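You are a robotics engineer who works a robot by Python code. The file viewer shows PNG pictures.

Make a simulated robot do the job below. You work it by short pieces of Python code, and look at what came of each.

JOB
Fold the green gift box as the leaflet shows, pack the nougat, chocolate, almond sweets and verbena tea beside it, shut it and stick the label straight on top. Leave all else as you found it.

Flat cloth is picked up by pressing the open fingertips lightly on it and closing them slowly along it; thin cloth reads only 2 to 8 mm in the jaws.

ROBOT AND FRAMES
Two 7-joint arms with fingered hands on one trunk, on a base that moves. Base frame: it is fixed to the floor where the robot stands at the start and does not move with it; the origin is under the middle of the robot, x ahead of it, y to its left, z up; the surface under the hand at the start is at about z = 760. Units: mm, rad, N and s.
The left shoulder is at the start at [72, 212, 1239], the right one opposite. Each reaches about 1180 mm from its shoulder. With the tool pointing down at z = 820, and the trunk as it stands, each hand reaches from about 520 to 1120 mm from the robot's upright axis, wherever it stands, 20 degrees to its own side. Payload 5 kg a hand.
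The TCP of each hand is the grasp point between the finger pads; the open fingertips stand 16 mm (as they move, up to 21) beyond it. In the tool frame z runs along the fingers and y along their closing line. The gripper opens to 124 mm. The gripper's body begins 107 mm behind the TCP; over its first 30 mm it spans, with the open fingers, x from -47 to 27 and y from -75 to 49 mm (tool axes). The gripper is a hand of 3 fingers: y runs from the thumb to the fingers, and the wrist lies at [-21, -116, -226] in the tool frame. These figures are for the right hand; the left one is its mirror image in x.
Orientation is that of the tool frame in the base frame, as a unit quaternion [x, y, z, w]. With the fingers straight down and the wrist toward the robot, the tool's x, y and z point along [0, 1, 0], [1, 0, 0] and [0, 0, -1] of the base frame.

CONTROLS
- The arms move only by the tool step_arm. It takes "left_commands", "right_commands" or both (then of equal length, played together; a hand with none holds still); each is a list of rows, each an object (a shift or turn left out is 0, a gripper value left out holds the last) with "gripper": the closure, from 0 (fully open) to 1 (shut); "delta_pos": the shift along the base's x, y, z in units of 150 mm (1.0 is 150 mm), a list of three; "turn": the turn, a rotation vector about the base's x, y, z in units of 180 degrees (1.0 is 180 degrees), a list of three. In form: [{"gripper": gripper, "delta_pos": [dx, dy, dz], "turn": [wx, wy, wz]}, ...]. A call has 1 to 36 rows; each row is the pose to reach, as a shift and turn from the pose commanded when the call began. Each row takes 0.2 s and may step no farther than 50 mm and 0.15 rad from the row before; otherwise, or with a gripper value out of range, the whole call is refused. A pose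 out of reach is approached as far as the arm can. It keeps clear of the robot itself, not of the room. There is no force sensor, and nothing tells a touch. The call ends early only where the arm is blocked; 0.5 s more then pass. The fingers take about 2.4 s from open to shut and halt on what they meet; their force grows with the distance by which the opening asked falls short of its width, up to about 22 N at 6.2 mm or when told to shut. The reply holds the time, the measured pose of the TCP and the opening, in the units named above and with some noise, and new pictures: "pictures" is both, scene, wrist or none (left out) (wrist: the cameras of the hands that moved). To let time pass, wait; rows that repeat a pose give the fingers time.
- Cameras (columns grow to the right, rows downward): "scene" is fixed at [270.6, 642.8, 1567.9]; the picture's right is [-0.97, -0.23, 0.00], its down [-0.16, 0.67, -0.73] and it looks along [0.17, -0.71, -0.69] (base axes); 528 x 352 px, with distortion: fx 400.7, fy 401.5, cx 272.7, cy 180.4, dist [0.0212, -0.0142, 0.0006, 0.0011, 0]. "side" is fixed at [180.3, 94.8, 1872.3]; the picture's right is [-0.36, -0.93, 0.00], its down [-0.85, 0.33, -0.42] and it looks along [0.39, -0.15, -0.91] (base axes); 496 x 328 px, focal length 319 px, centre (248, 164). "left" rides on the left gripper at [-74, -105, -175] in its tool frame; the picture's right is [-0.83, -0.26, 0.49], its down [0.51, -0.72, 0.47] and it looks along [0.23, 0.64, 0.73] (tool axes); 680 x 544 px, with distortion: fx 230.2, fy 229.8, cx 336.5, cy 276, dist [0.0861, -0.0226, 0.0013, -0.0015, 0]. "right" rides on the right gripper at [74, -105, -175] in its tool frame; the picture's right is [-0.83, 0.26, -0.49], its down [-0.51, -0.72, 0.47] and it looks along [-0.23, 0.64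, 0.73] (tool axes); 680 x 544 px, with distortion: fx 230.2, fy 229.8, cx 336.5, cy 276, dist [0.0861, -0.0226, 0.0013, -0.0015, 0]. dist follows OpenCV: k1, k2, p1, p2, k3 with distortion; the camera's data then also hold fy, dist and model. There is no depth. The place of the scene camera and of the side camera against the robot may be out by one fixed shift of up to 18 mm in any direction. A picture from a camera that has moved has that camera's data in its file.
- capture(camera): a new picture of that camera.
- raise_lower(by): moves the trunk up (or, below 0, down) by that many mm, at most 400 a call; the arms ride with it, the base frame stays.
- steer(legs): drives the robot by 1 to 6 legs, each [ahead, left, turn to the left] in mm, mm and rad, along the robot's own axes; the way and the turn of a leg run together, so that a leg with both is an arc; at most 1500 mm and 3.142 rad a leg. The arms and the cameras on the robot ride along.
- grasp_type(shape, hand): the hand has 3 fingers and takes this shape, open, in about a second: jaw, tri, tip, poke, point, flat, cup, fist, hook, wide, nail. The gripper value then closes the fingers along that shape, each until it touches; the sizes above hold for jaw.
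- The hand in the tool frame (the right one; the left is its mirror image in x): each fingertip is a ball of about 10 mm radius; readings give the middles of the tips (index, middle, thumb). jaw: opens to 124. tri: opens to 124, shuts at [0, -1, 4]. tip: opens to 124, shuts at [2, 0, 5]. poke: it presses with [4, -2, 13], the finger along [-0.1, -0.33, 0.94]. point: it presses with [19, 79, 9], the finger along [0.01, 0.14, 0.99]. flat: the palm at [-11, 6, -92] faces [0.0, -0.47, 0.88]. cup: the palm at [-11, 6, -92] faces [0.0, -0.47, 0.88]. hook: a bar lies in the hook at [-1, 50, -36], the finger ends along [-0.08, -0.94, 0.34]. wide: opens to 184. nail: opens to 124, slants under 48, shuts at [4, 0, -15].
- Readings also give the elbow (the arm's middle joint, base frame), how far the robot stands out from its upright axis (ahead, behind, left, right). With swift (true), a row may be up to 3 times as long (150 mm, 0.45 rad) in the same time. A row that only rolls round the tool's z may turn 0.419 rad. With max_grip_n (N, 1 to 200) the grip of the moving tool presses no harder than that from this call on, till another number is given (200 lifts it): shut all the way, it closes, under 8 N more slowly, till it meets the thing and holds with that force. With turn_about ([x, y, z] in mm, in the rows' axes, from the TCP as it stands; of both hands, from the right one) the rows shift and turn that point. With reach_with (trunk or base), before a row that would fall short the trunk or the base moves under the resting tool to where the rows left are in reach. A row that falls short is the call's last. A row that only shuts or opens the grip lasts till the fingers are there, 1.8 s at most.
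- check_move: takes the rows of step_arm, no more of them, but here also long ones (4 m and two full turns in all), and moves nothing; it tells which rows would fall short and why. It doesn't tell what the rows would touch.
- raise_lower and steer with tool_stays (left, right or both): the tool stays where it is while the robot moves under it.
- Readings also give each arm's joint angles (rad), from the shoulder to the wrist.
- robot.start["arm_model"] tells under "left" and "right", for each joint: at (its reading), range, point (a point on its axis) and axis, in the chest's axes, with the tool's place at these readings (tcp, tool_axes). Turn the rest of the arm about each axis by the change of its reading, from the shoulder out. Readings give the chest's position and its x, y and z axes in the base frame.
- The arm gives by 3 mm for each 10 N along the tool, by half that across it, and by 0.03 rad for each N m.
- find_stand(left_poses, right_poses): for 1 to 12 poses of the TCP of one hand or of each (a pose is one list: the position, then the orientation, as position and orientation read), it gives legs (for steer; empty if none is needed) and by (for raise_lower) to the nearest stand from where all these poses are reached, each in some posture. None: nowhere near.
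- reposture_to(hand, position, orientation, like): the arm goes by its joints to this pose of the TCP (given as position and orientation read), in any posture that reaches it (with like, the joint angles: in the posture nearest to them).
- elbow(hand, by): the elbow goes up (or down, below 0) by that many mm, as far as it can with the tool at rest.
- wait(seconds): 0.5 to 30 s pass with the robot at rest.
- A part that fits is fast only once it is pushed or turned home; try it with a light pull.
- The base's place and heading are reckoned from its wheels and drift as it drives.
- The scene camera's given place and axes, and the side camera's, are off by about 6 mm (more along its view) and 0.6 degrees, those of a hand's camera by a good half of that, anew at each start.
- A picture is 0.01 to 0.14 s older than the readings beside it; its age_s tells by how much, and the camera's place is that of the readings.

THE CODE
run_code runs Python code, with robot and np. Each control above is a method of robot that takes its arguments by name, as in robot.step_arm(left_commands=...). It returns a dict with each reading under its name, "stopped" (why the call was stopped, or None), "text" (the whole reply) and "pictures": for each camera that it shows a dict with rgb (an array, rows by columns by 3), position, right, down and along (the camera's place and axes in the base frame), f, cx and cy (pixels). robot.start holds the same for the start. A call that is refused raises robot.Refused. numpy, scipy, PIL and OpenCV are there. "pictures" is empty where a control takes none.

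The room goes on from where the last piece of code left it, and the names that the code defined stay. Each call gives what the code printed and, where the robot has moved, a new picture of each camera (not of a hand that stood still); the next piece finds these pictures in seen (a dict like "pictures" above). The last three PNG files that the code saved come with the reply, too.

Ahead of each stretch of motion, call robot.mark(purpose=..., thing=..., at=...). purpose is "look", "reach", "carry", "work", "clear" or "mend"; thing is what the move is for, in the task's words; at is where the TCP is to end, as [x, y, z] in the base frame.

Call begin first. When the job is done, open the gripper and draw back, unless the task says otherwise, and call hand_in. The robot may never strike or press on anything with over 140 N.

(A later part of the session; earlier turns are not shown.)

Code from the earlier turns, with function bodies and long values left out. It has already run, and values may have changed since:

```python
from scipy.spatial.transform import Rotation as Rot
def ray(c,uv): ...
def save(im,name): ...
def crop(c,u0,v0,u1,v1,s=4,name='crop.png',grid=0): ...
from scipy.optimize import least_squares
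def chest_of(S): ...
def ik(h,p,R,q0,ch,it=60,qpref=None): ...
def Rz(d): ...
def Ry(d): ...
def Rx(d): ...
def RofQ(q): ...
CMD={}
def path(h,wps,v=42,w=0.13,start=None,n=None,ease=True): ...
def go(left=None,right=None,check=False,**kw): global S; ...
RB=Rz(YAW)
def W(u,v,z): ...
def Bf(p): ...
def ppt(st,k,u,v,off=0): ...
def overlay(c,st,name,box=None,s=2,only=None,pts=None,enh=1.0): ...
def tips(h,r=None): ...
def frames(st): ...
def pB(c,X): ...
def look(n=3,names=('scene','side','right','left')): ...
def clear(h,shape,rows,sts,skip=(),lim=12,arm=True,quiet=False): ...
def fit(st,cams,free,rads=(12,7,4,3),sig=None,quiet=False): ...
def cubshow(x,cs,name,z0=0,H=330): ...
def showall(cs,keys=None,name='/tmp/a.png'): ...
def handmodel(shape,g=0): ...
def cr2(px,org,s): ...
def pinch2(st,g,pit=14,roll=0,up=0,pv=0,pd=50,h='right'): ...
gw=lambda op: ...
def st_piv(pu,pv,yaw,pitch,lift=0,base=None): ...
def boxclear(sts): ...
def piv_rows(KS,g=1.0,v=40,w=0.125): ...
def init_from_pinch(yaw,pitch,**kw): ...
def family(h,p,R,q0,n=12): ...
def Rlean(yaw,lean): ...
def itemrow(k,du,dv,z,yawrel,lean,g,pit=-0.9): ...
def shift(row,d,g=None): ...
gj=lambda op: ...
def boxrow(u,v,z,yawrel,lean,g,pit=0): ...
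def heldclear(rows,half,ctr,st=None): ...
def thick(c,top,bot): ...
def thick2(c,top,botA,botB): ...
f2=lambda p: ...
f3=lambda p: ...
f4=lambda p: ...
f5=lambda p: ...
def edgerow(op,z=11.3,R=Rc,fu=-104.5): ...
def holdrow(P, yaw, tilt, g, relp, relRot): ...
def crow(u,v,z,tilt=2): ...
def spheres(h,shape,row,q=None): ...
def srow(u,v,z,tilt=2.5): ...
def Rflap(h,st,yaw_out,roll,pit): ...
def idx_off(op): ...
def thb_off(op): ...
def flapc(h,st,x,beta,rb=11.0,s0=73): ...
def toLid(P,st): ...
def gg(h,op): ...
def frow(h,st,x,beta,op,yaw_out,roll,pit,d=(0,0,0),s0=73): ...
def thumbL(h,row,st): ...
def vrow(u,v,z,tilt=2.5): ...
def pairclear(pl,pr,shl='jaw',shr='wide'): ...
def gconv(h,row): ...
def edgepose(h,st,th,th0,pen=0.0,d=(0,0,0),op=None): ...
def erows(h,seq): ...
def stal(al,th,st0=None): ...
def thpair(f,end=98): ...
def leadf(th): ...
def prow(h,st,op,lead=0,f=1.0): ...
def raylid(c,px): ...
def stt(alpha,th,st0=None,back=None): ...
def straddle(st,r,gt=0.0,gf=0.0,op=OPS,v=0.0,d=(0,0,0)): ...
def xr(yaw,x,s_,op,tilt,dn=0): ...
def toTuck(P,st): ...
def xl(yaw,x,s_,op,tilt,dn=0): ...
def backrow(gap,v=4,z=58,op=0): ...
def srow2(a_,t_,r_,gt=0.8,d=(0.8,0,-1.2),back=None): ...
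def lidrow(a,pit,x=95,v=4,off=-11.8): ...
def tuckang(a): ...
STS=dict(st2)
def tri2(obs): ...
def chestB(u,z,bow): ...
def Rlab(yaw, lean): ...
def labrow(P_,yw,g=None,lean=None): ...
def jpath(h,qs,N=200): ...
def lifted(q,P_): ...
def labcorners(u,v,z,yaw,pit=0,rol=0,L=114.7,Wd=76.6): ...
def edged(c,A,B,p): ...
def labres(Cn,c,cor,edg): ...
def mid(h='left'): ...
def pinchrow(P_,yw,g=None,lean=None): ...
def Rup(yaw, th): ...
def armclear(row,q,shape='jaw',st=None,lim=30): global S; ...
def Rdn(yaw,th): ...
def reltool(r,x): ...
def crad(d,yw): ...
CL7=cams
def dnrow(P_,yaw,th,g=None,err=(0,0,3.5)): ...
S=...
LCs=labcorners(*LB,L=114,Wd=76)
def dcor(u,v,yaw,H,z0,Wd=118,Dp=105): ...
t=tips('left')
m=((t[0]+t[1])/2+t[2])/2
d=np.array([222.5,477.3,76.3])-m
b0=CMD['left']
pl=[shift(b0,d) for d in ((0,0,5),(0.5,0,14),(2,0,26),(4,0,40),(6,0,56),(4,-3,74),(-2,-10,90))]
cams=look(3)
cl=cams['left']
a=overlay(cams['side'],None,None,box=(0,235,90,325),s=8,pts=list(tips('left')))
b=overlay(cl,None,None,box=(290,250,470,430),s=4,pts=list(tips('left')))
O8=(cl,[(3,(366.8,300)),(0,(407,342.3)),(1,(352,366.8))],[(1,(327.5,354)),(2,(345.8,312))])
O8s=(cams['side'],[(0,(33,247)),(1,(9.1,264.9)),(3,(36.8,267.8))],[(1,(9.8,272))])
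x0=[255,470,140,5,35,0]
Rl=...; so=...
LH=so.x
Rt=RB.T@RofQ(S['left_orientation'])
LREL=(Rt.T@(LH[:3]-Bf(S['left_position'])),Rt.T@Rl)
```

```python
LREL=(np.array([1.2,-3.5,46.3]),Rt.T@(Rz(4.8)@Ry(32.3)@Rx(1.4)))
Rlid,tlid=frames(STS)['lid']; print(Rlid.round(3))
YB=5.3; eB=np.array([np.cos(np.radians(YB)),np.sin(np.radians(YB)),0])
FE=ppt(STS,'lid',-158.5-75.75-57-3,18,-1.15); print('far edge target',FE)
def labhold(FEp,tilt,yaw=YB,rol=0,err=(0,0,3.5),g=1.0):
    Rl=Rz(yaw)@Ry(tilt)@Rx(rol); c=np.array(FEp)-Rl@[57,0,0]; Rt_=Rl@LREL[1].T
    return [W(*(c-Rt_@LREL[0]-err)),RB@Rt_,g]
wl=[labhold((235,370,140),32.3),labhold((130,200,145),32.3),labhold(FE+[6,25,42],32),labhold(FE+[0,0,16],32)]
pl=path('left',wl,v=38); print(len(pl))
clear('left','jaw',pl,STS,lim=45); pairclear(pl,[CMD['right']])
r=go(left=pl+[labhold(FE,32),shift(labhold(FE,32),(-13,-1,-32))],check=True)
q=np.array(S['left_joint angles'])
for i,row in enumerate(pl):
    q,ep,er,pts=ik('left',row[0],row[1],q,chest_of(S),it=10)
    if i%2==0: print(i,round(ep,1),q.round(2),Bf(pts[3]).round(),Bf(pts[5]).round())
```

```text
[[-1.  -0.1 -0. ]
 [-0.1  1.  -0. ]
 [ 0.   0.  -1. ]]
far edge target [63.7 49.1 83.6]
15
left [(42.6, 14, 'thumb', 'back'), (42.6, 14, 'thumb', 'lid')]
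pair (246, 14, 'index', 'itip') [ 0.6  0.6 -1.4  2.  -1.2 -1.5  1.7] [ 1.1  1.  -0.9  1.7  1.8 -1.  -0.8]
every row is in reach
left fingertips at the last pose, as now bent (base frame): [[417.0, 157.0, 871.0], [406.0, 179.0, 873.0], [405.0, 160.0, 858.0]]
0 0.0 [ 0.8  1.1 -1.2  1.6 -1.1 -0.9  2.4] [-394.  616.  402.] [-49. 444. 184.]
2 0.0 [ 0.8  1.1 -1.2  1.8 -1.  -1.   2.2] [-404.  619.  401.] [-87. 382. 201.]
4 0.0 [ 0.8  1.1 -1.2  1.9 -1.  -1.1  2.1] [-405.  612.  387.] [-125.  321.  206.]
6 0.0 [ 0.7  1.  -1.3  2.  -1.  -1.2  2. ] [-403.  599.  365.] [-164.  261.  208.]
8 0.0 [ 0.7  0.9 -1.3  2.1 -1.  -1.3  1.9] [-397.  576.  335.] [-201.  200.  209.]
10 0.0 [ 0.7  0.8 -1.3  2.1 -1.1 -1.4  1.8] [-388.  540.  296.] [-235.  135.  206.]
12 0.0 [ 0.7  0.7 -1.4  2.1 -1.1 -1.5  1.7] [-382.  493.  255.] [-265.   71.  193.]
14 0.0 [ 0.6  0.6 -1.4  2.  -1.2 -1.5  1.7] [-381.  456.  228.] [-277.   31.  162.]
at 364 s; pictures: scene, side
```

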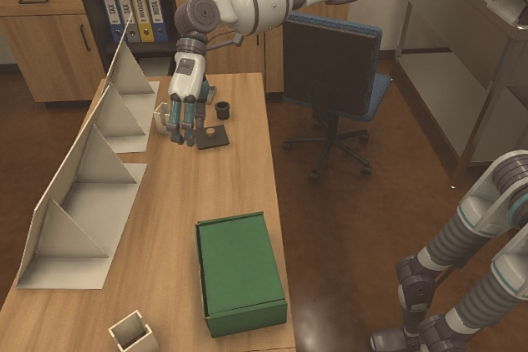

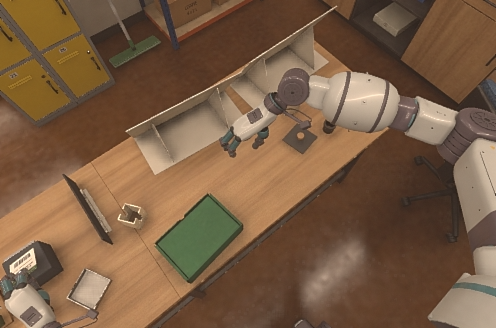

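```python
r=go(left=pl)
print(S['left_fingertips'],tips('left').round(1))
cams=look(4); cl=cams['left']
def labnow(r=None):
    r=r or S; Rt_=RB.T@RofQ(r['left_orientation']); c=Bf(r['left_position'])+Rt_@LREL[0]; e=Rot.from_matrix(Rt_@LREL[1]).as_euler('ZYX',degrees=True); return np.r_[c,e]
print(labnow().round(1)); Cn=labcorners(*labnow(),L=114,Wd=76)
a=overlay(cams['scene'],STS,None,box=(185,195,315,345),s=6,pts=list(Cn),only=['lid'])
b=overlay(cams['side'],STS,None,box=(145,185,255,295),s=900/110,pts=list(Cn),only=['lid'])
save(np.hstack([a,b[:900]]),'f.png')
save(overlay(cl,STS,None,box=(240,250,560,500),s=4,pts=list(Cn),only=['lid']),'l.png')
save(overlay(cams['right'],STS,None,box=(150,130,320,320),s=6,pts=list(Cn),only=['lid']),'r.png')
```

```text
left at [418.1, 167.2, 915.2] err [-1.2 -0.3  3. ] rot err 0.005 open 0.2 q [0.632, 0.616, -1.407, 2.026, -1.187, -1.511, 1.682]
[[-8.6, 5.7, 5.4], [15.2, 8.0, 4.7], [-0.2, -9.8, 3.4]] [[-15.4  32.  157.7]
 [-17.8  55.7 159.5]
 [-25.7  38.9 145. ]]
[ 14.3  44.9 129.4   5.5  31.9  -0.1]
at 367 s; pictures: scene, left, side, f.png, l.png, r.png
```

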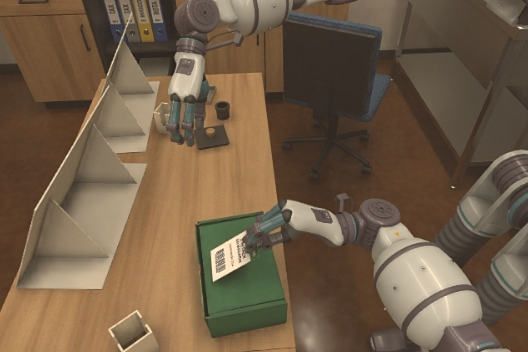

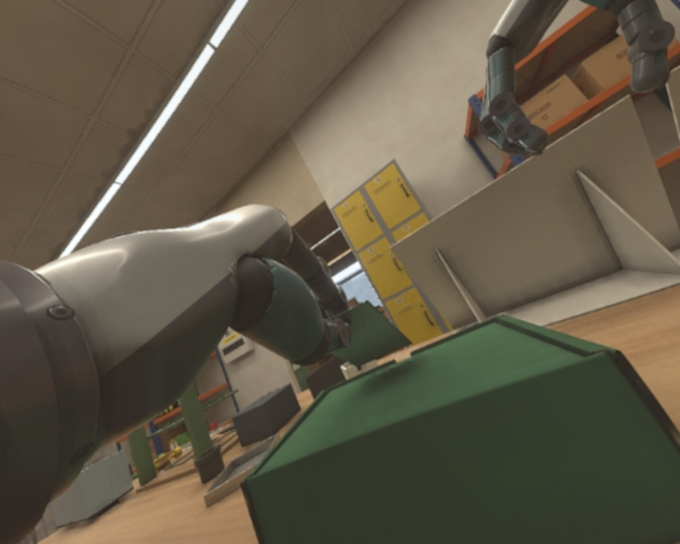

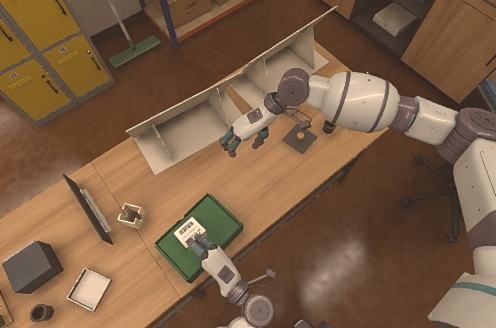

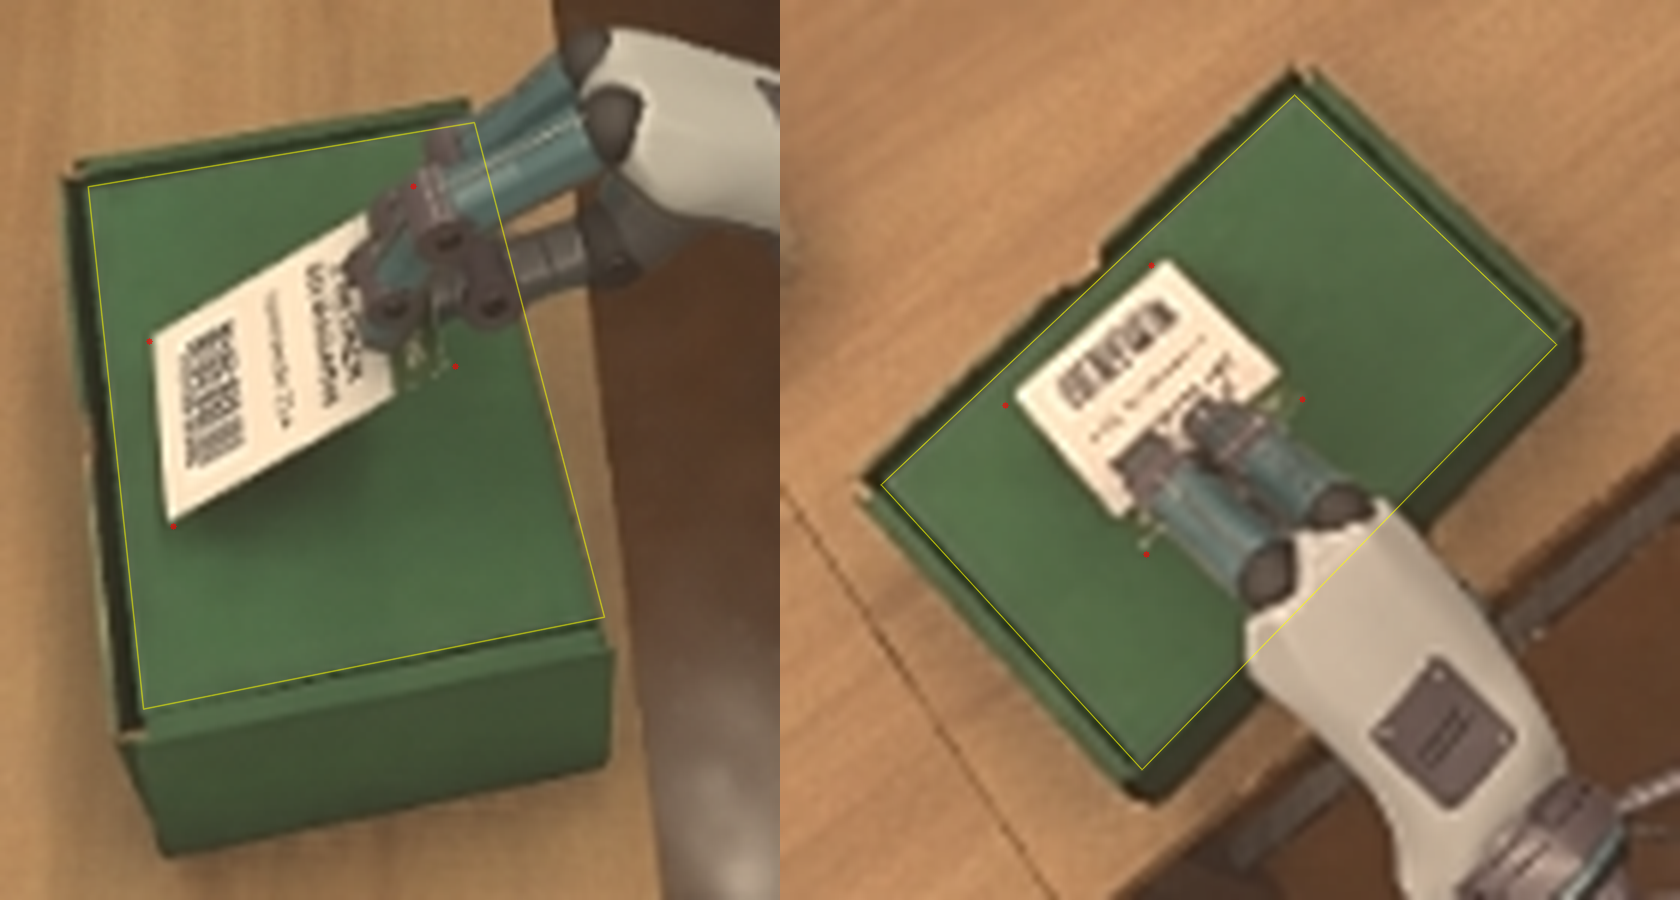

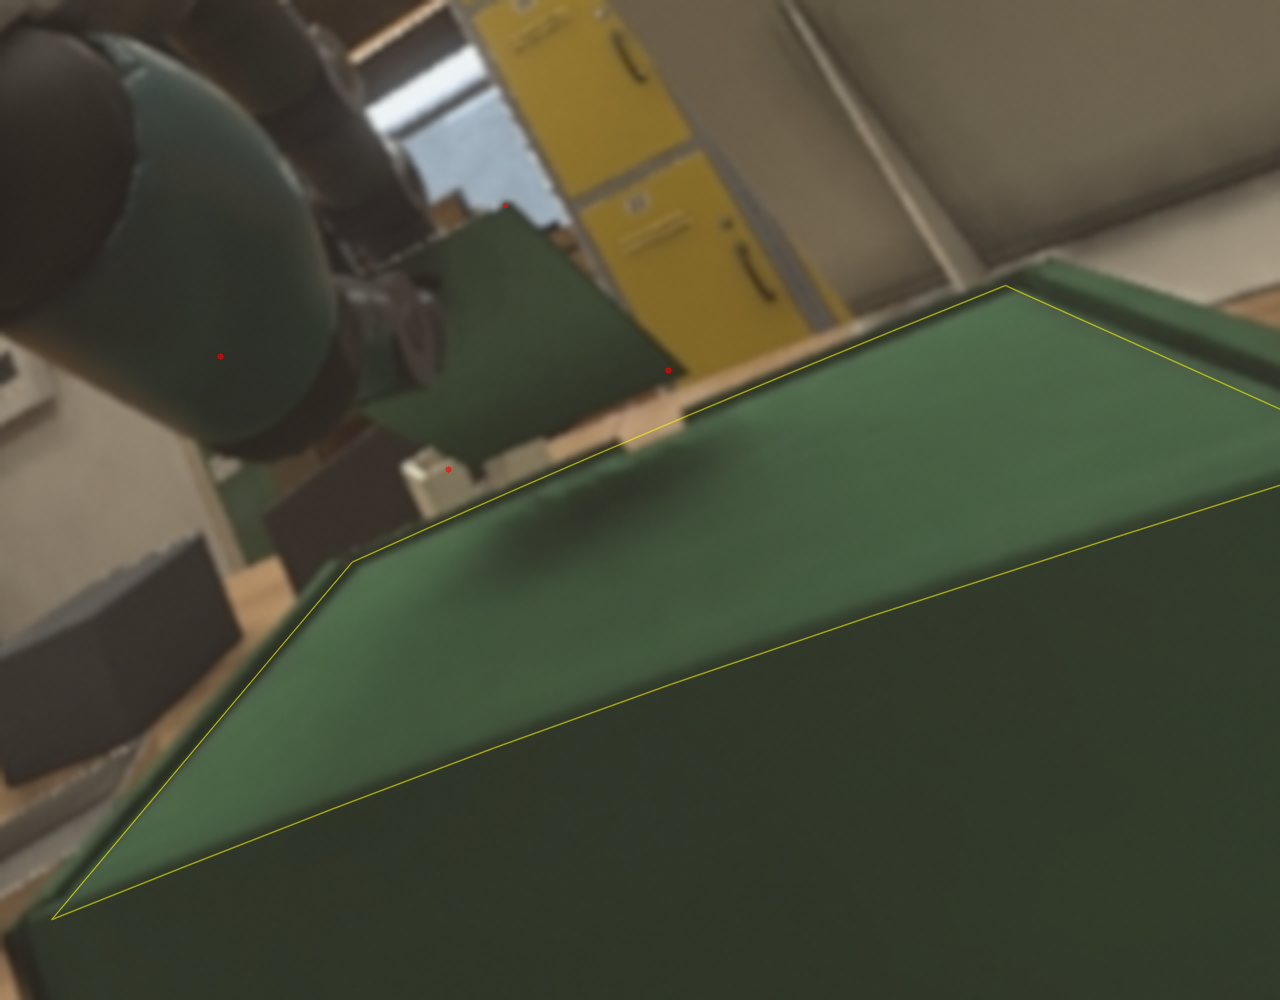

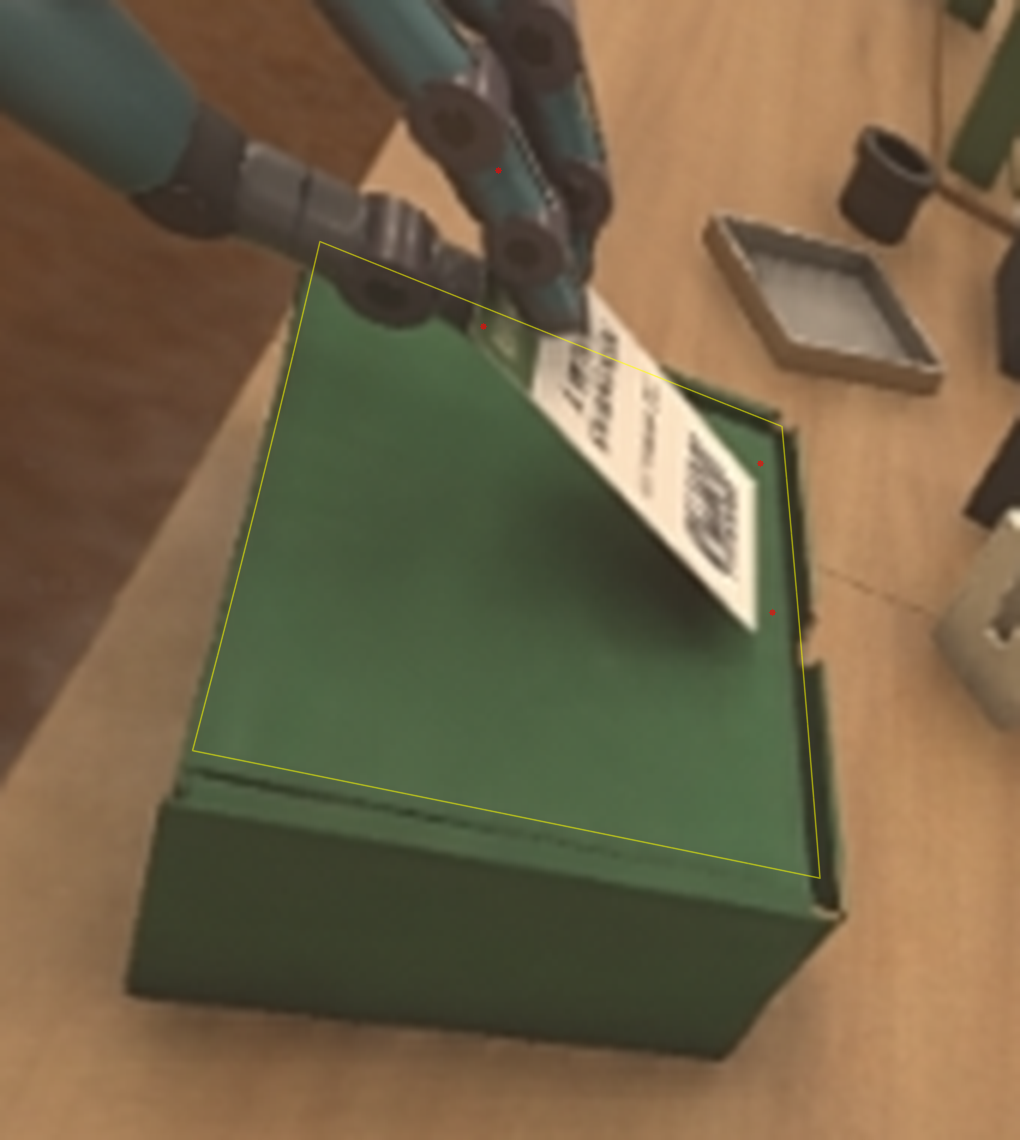

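```python
CL9=cams
Osc=(cams['scene'],[(0,(210,250.3)),(1,(212.7,281.8))],[(1,(250.7,260.7)),(3,(244.8,230.3))])
Osd=(cams['side'],[(0,(191.7,216.2)),(1,(173.2,232.9))],[(3,(206,229.8)),(1,(185.7,247.7))])
Ort=(cams['right'],[(0,(275.5,235.2)),(1,(275.5,210))],[(3,(237.8,195.7)),(1,(247.8,177.2))])
Olf=(cl,[(3,(366.8,300.2)),(0,(411,342.5))],[(1,(330,353))])
for Os in ([Osc,Osd],[Osc,Osd,Ort]):
    so=least_squares(lambda x:np.concatenate([labres(labcorners(*x,L=114,Wd=76),*o) for o in Os]),labnow()); print(so.x.round(1),so.fun.round(1)); print((np.sqrt(np.diag(np.linalg.inv(so.jac.T@so.jac)))*0.4).round(1))
    Cn=labcorners(*so.x,L=114,Wd=76); print(np.array([toLid(x,STS) for x in Cn]).round(1))
LN=so.x
st3=fit(STS,[cams['scene'],cams['side']],['u','v','yaw','lid'],rads=(4,3))
# thumb IP housing, seen from the side
cr=cams['right']
for nm,px in (('IP centre',(213.7,178.3)),('IP bottom',(215.5,184.2)),('knuckle bottom',(183,169.5))):
    o,d=ray(cr,px); o=Bf(o); d=RB.T@d; 
    vv=tips('left')[2][1]-(13 if 'IP' in nm else 10); X=o+d*(vv-o[1])/d[1]; print(nm,X.round(1),reltool(S,X).round(1))
save(overlay(cr,None,None,box=(165,140,265,210),s=12,pts=list(tips('left'))),'r.png')
```

```text
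[ 16.   41.6 125.9   2.9  33.7  -1.7] [-0.1  0.2  0.  -0.2  0.  -0.  -0.1  0.1  0.3 -0.   0.5  0.2]
[0.8 0.6 1.2 0.7 1.  1. ]
[[133.9 -25.1 -12.8]
 [136.   50.9 -11. ]
 [ 40.8  55.  -73.7]
 [ 38.8 -21.  -75.5]]
[ 14.7  41.1 125.3   3.6  33.2   0.2] [ 0.5  0.5  0.4 -0.5  0.2  0.5  0.1  0.5  0.4  0.1  0.3  0.5  0.9 -0.1  0.4  0.3  0.3  0.1]
[0.4 0.3 0.4 0.4 0.4 0.6]
[[132.7 -24.9 -11.6]
 [135.1  51.1 -11.9]
 [ 39.4  54.  -73.7]
 [ 36.9 -22.  -73.5]]
[131, 179] rms 0.81 {'u': '8.8(0.2)', 'v': '26.5(0.2)', 'yaw': '5.4(0.1)', 'lid': '83.6(0.4)'}
IP centre [-53.2  25.9 141.8] [ -9.6 -27.  -20.1]
IP bottom [-49.2  25.9 133.1] [ -9.9 -32.6 -12.3]
knuckle bottom [-92.4  28.9 132.5] [ -1.6 -53.9 -49.1]
at 367 s; pictures: r.png
```

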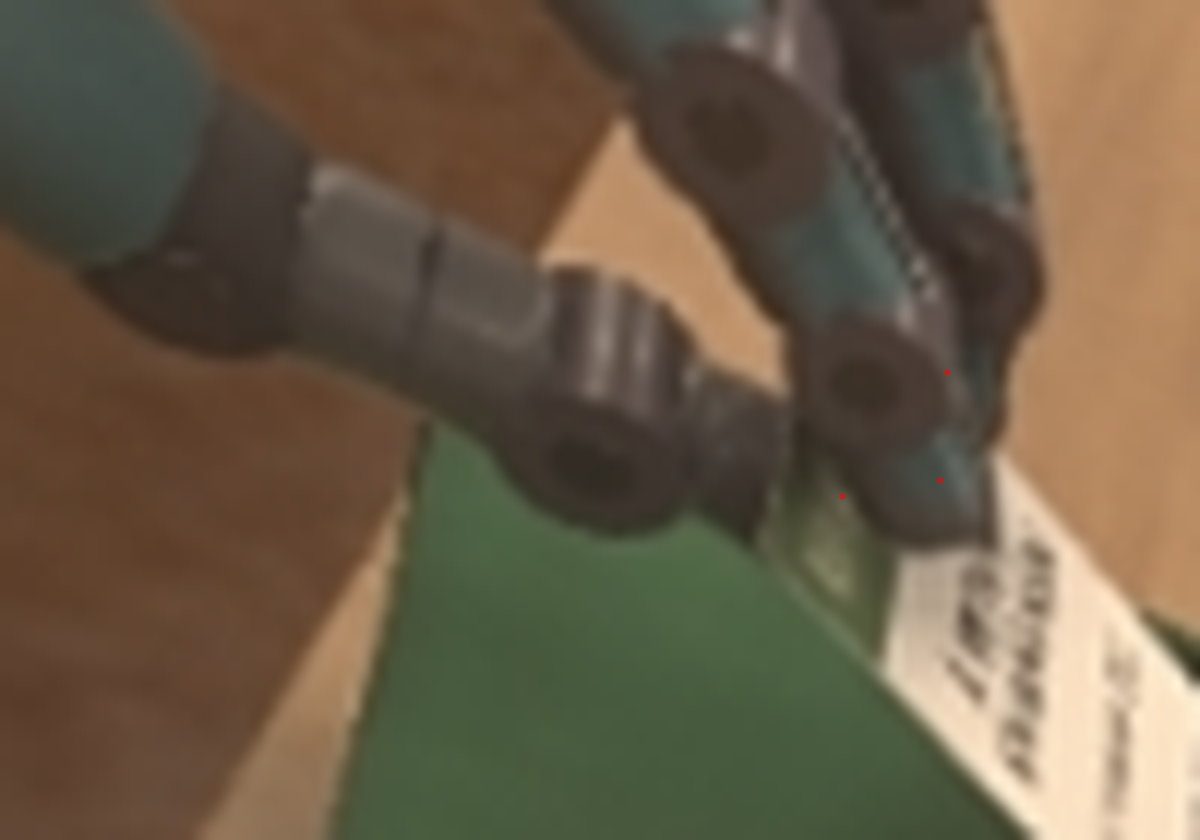

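```python
b0=list(CMD['left'])
Cn=labcorners(*LN,L=114,Wd=76); F0=(Cn[0]+Cn[1])/2
Rc=Rz(1.7); nB=np.array([-eB[1],eB[0],0])
def lay(dz,back,g=1.0,k=1.0):
    Rk=Rz(1.7*k); p=F0+Rk@(Bf(b0[0])-F0)+k*(2*eB+5*nB)-back*eB+[0,0,-dz]
    return [W(*p),RB@Rk@RB.T@b0[1],g]
h0=100*np.sin(np.radians(33.3)); x0_=100*np.cos(np.radians(33.3))
pl=[lay(3,0,k=0.7),lay(8,0)]+[lay(10.5+h0-h,np.sqrt(100**2-h**2)-x0_) for h in (52,45,38,32,28)]
robot.mark(purpose='carry',thing='label',at=pl[-1][0].tolist())
r=go(left=pl,max_grip_n=3)
print(S['left_fingertips'],tips('left').round(1))
cams=look(4); cl=cams['left']
def show():
    a=overlay(cams['scene'],STS,None,box=(185,195,315,345),s=6,only=['lid'])
    b=overlay(cams['side'],STS,None,box=(145,185,255,295),s=900/110,only=['lid'])
    save(np.hstack([a,b[:900]]),'f.png')
    save(overlay(cams['left'],STS,None,box=(260,240,480,410),s=5,only=['lid']),'l.png')
    save(overlay(cams['right'],STS,None,box=(150,140,310,300),s=7,only=['lid']),'r.png')
show()
```

```text
left at [408.6, 164.6, 878.8] err [-0.2 -0.7  4.1] rot err 0.005 open 0.1 q [0.593, 0.586, -1.421, 1.953, -1.23, -1.538, 1.733]
[[-8.4, 5.9, 4.8], [16.4, 7.8, 4.8], [-0.3, -11.6, 2.2]] [[-25.5  33.2 121.8]
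 [-28.3  57.9 122.8]
 [-37.4  39.2 107.6]]
at 369 s; pictures: scene, left, side, f.png, l.png, r.png
```

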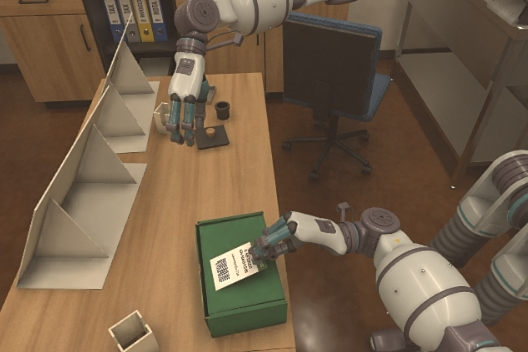

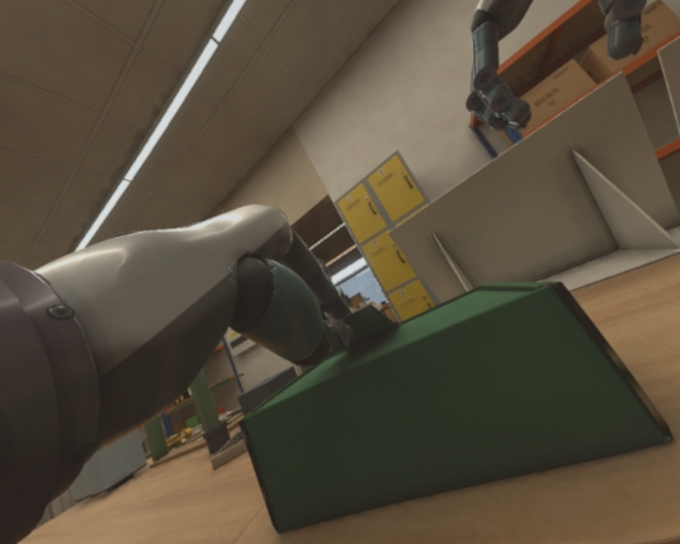

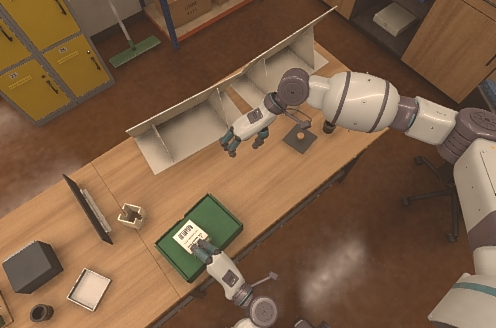

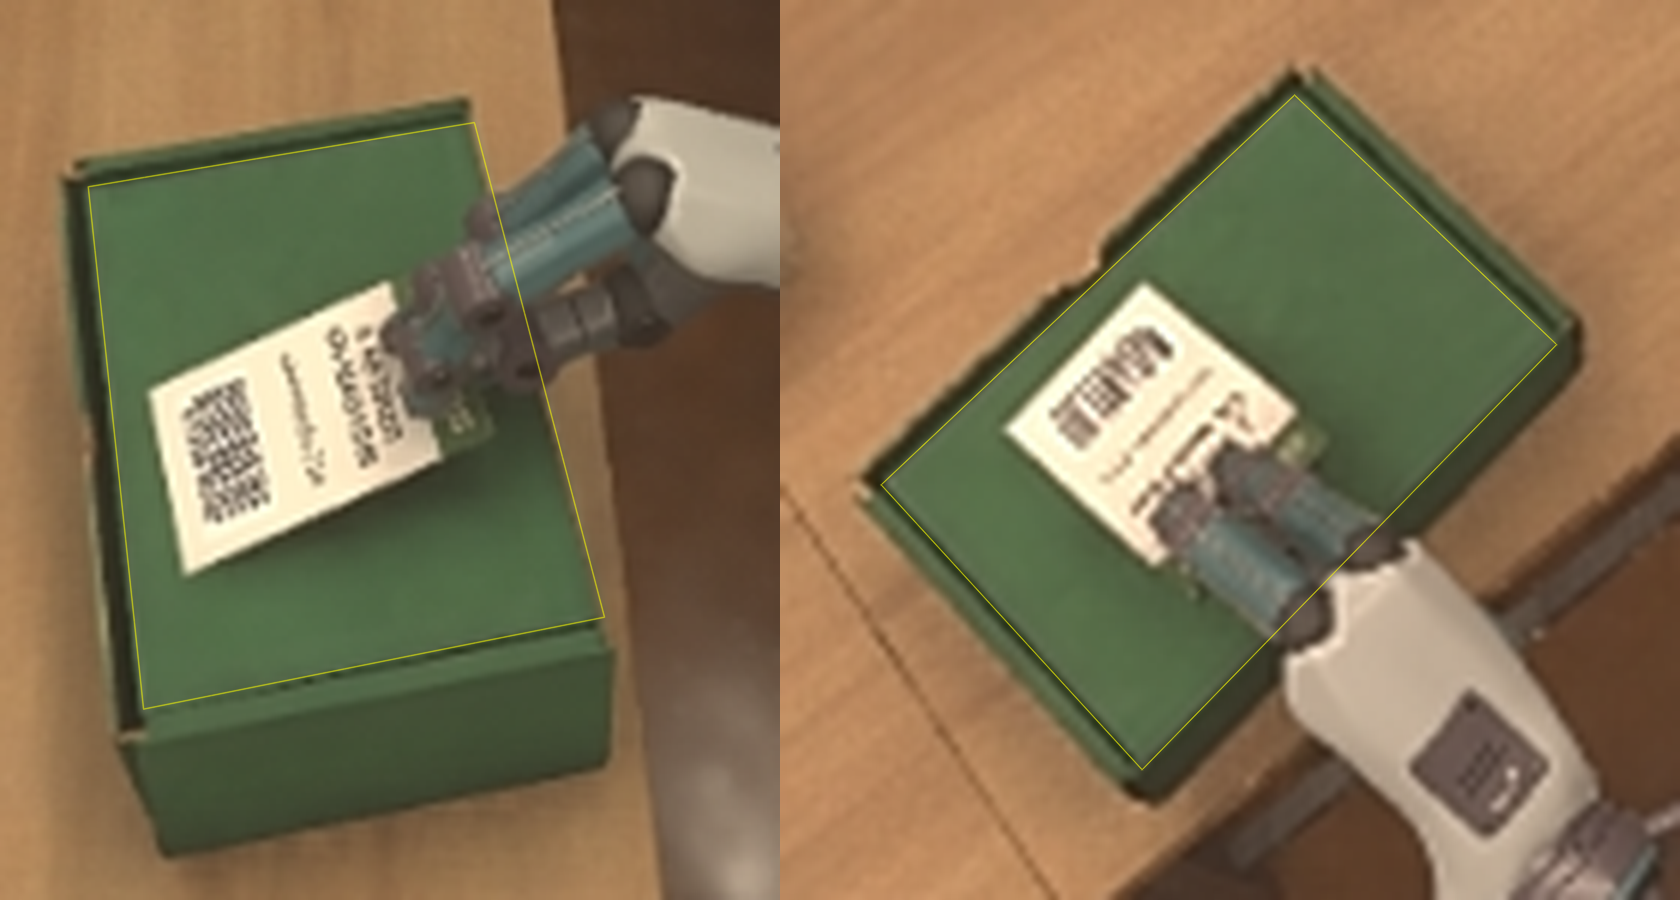

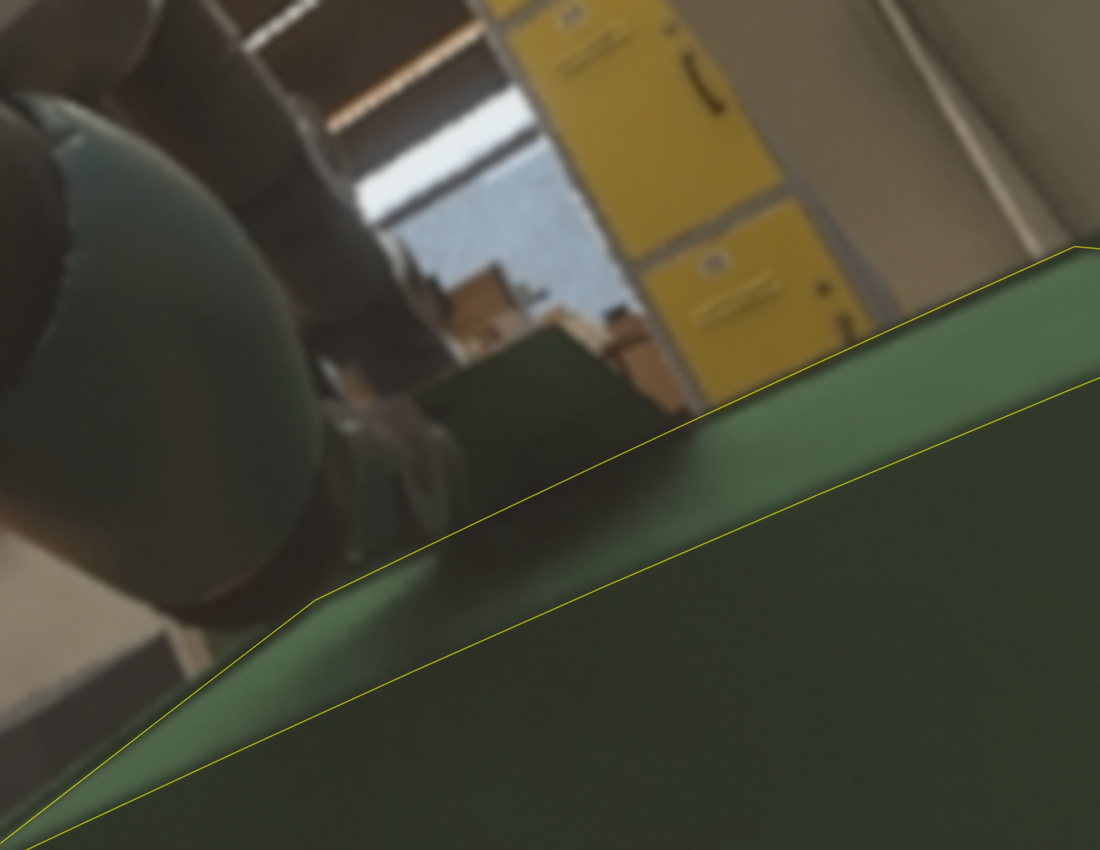

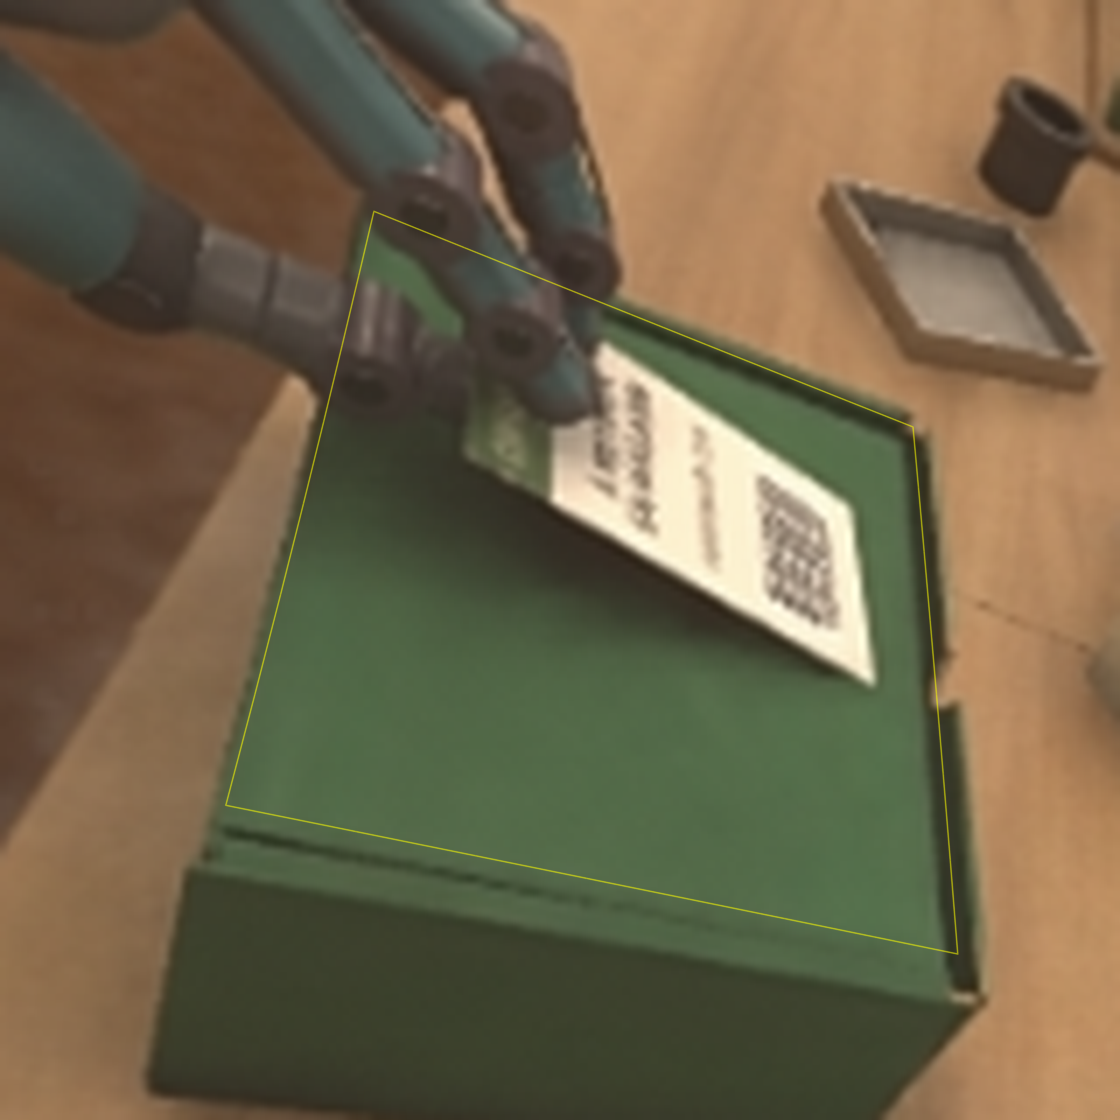

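```python
from scipy.ndimage import map_coordinates, gaussian_filter
WB=0.825  # white share of the length
def labedges(c,x,rad=3.0,band=False):
    Cn=labcorners(*x,L=114,Wd=76); im=c['rgb'][...,0].astype(float); out=[]
    n0=Cn[0]+(Cn[3]-Cn[0])*WB; n1=Cn[1]+(Cn[2]-Cn[1])*WB
    ctr=pB(c,Cn.mean(0)[None])[0]
    for e,(A,B,lo,hi) in enumerate(((Cn[0],Cn[1],0.1,0.9),(Cn[1],Cn[2],0.06,0.74),(Cn[3],Cn[0],0.26,0.94))):
        for s in np.linspace(lo,hi,12):
            p=pB(c,np.array([A+(B-A)*s,A+(B-A)*(s+0.01)])); t=p[1]-p[0]; t/=np.linalg.norm(t); n=np.array([-t[1],t[0]])
            if n@(p[0]-ctr)<0: n=-n
            ss=np.arange(-rad,rad+0.01,0.2); v=np.mean([map_coordinates(im,[(p[0][1]+k*t[1]+ss*n[1]),(p[0][0]+k*t[0]+ss*n[0])],order=1) for k in (-0.7,0,0.7)],0)
            g=-np.gradient(v); i=g.argmax()
            if v[:i+1].max()<150 or v[i:].min()>115 or i<2 or i>len(ss)-3: continue
            w=np.clip(g-0.4*g[i],0,None)*(np.abs(ss-ss[i])<1.3); out.append(((0,1,3)[e],s,p[0]+n*(w@ss)/w.sum(),n))
    return out
def labfit(x,cs_,flat=False,quiet=False):
    x=np.array(x,float)
    for rad in (5,3,2.4):
        obs=[labedges(c,x,rad) for c in cs_]
        def res(y):
            Cn=labcorners(*y[:6],L=114+y[6],Wd=76+y[6]); r=[y[6]/1.5]
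            for k,(c,o) in enumerate(zip(cs_,obs)):
                if not o: continue
                X=np.array([Cn[e]+(Cn[(e+1)%4]-Cn[e])*s for e,s,_,_ in o]); sh=y[7+2*k:9+2*k]
                e_=((pB(c,X)+sh-np.array([q[2] for q in o]))*np.array([q[3] for q in o])).sum(1)/0.3
                r+=list(e_/(1+(e_/2)**2)**0.35)+list(sh/0.6)
            idx=range(4) if flat else range(2)
            r+=[(toLid(Cn[i],STS)[2]+1.6)/(0.5 if flat else 0.8) for i in idx]
            return np.array(r)
        so=least_squares(res,np.r_[x[:6],0,np.zeros(2*len(cs_))]); x=so.x[:6]
    sd=np.sqrt(np.diag(np.linalg.inv(so.jac.T@so.jac)))
    if not quiet:
        print([len(o) for o in obs],'rms %.2f'%np.sqrt(np.mean(so.fun**2)),x.round(1),sd[:6].round(1),so.x[6:].round(1))
        print('corners in lid',np.array([toLid(p,STS) for p in labcorners(*x,L=114,Wd=76)]).round(1).tolist())
    return x
x1=labfit([9,48,99,8,16,0],[cams['scene'],cams['side'],cams['right']])
for c_ in ('scene','side','right'): labfit(x1,[cams[c_]])
for c_ in ('scene','side','right'): fit(STS,[cams[c_]],['u','v','yaw'],rads=(4,3))
fit(STS,[CL7['scene'],CL7['side'],CL7['right']],['u','v','yaw'],rads=(4,3))
```

```text
[36, 36, 21] rms 0.51 [  7.6  47.  101.7   9.1  18.8   0.1] [0.8 1.  0.6 0.3 0.4 0.4] [ 1.  -0.6  1.1 -0.3 -0.2 -1.5  1.4]
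corners in lid [[136.0, -13.3, -0.8], [131.1, 62.5, -0.9], [23.2, 55.5, -37.1], [28.1, -20.3, -37.0]]
[36] rms 0.19 [  9.2  50.5 103.    8.9  19.4  -0.1] [1.3 1.6 1.  0.6 0.9 0.8] [ 0.3 -0.  -0. ]
corners in lid [[137.7, -10.0, -1.7], [132.9, 65.8, -1.6], [25.4, 59.0, -39.0], [30.2, -16.8, -39.1]]
[36] rms 0.14 [ 10.1  47.8 106.9   8.5  23.4  -0. ] [3.8 2.  7.  0.6 7.7 0.8] [ 0.8  0.  -0. ]
corners in lid [[136.6, -13.4, -1.8], [132.4, 62.5, -1.7], [27.7, 56.7, -46.5], [32.0, -19.2, -46.6]]
[35] rms 0.24 [  5.4  38.2 103.1   8.9  19.5   0.1] [1.4 2.2 0.8 0.8 0.6 0.7] [ 0.2  0.  -0. ]
corners in lid [[132.7, -21.9, -1.6], [128.0, 53.9, -1.7], [20.5, 47.2, -39.1], [25.2, -28.7, -39.0]]
[139] rms 0.78 {'u': '9.5(0.3)', 'v': '26.3(0.3)', 'yaw': '5.6(0.2)'}
[207] rms 0.99 {'u': '10.7(0.4)', 'v': '26.7(0.3)', 'yaw': '4.7(0.2)'}
[99] rms 0.73 {'u': '5.6(0.2)', 'v': '29.2(0.7)', 'yaw': '5.3(0.2)'}
[136, 218, 105] rms 1.00 {'u': '7.4(0.2)', 'v': '26.5(0.2)', 'yaw': '4.8(0.1)'}
at 369 s; pictures: none, as the robot has not moved
```

```python
b0=list(CMD['left'])
def turn(k): return [b0[0]+RB@(k*(1.5*eB+0.5*nB)+[0,0,-1.0*k]),RB@Rz(-3.7*k)@RB.T@b0[1],1.0]
r=go(left=[turn(0.5),turn(1.0)])
print(S['left_fingertips'],tips('left').round(1))
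cams=look(4)
x1=labfit([8,44,101,5.5,18,0],[cams['scene'],cams['side'],cams['right']])
show()
```

```text
left at [409.1, 166.0, 878.2] err [-0.8 -0.4  4.5] rot err 0.007 open 0.1 q [0.604, 0.623, -1.433, 1.965, -1.232, -1.482, 1.763]
[[-7.8, 6.2, 5.9], [16.4, 7.8, 4.8], [-1.1, -12.5, 3.0]] [[-23.9  34.5 120.9]
 [-26.3  58.6 122.3]
 [-36.2  39.8 105.9]]
[36, 36, 23] rms 0.49 [ 10.2  46.4 101.3   7.   18.4   0.5] [0.8 1.  0.6 0.3 0.4 0.4] [ 0.9 -0.6  1.1 -0.3 -0.2 -1.4  1.4]
corners in lid [[137.3, -16.1, -0.5], [135.3, 59.9, -1.2], [27.0, 56.7, -36.6], [29.0, -19.2, -36.0]]
at 370 s; pictures: scene, left, side, f.png, l.png, r.png
```

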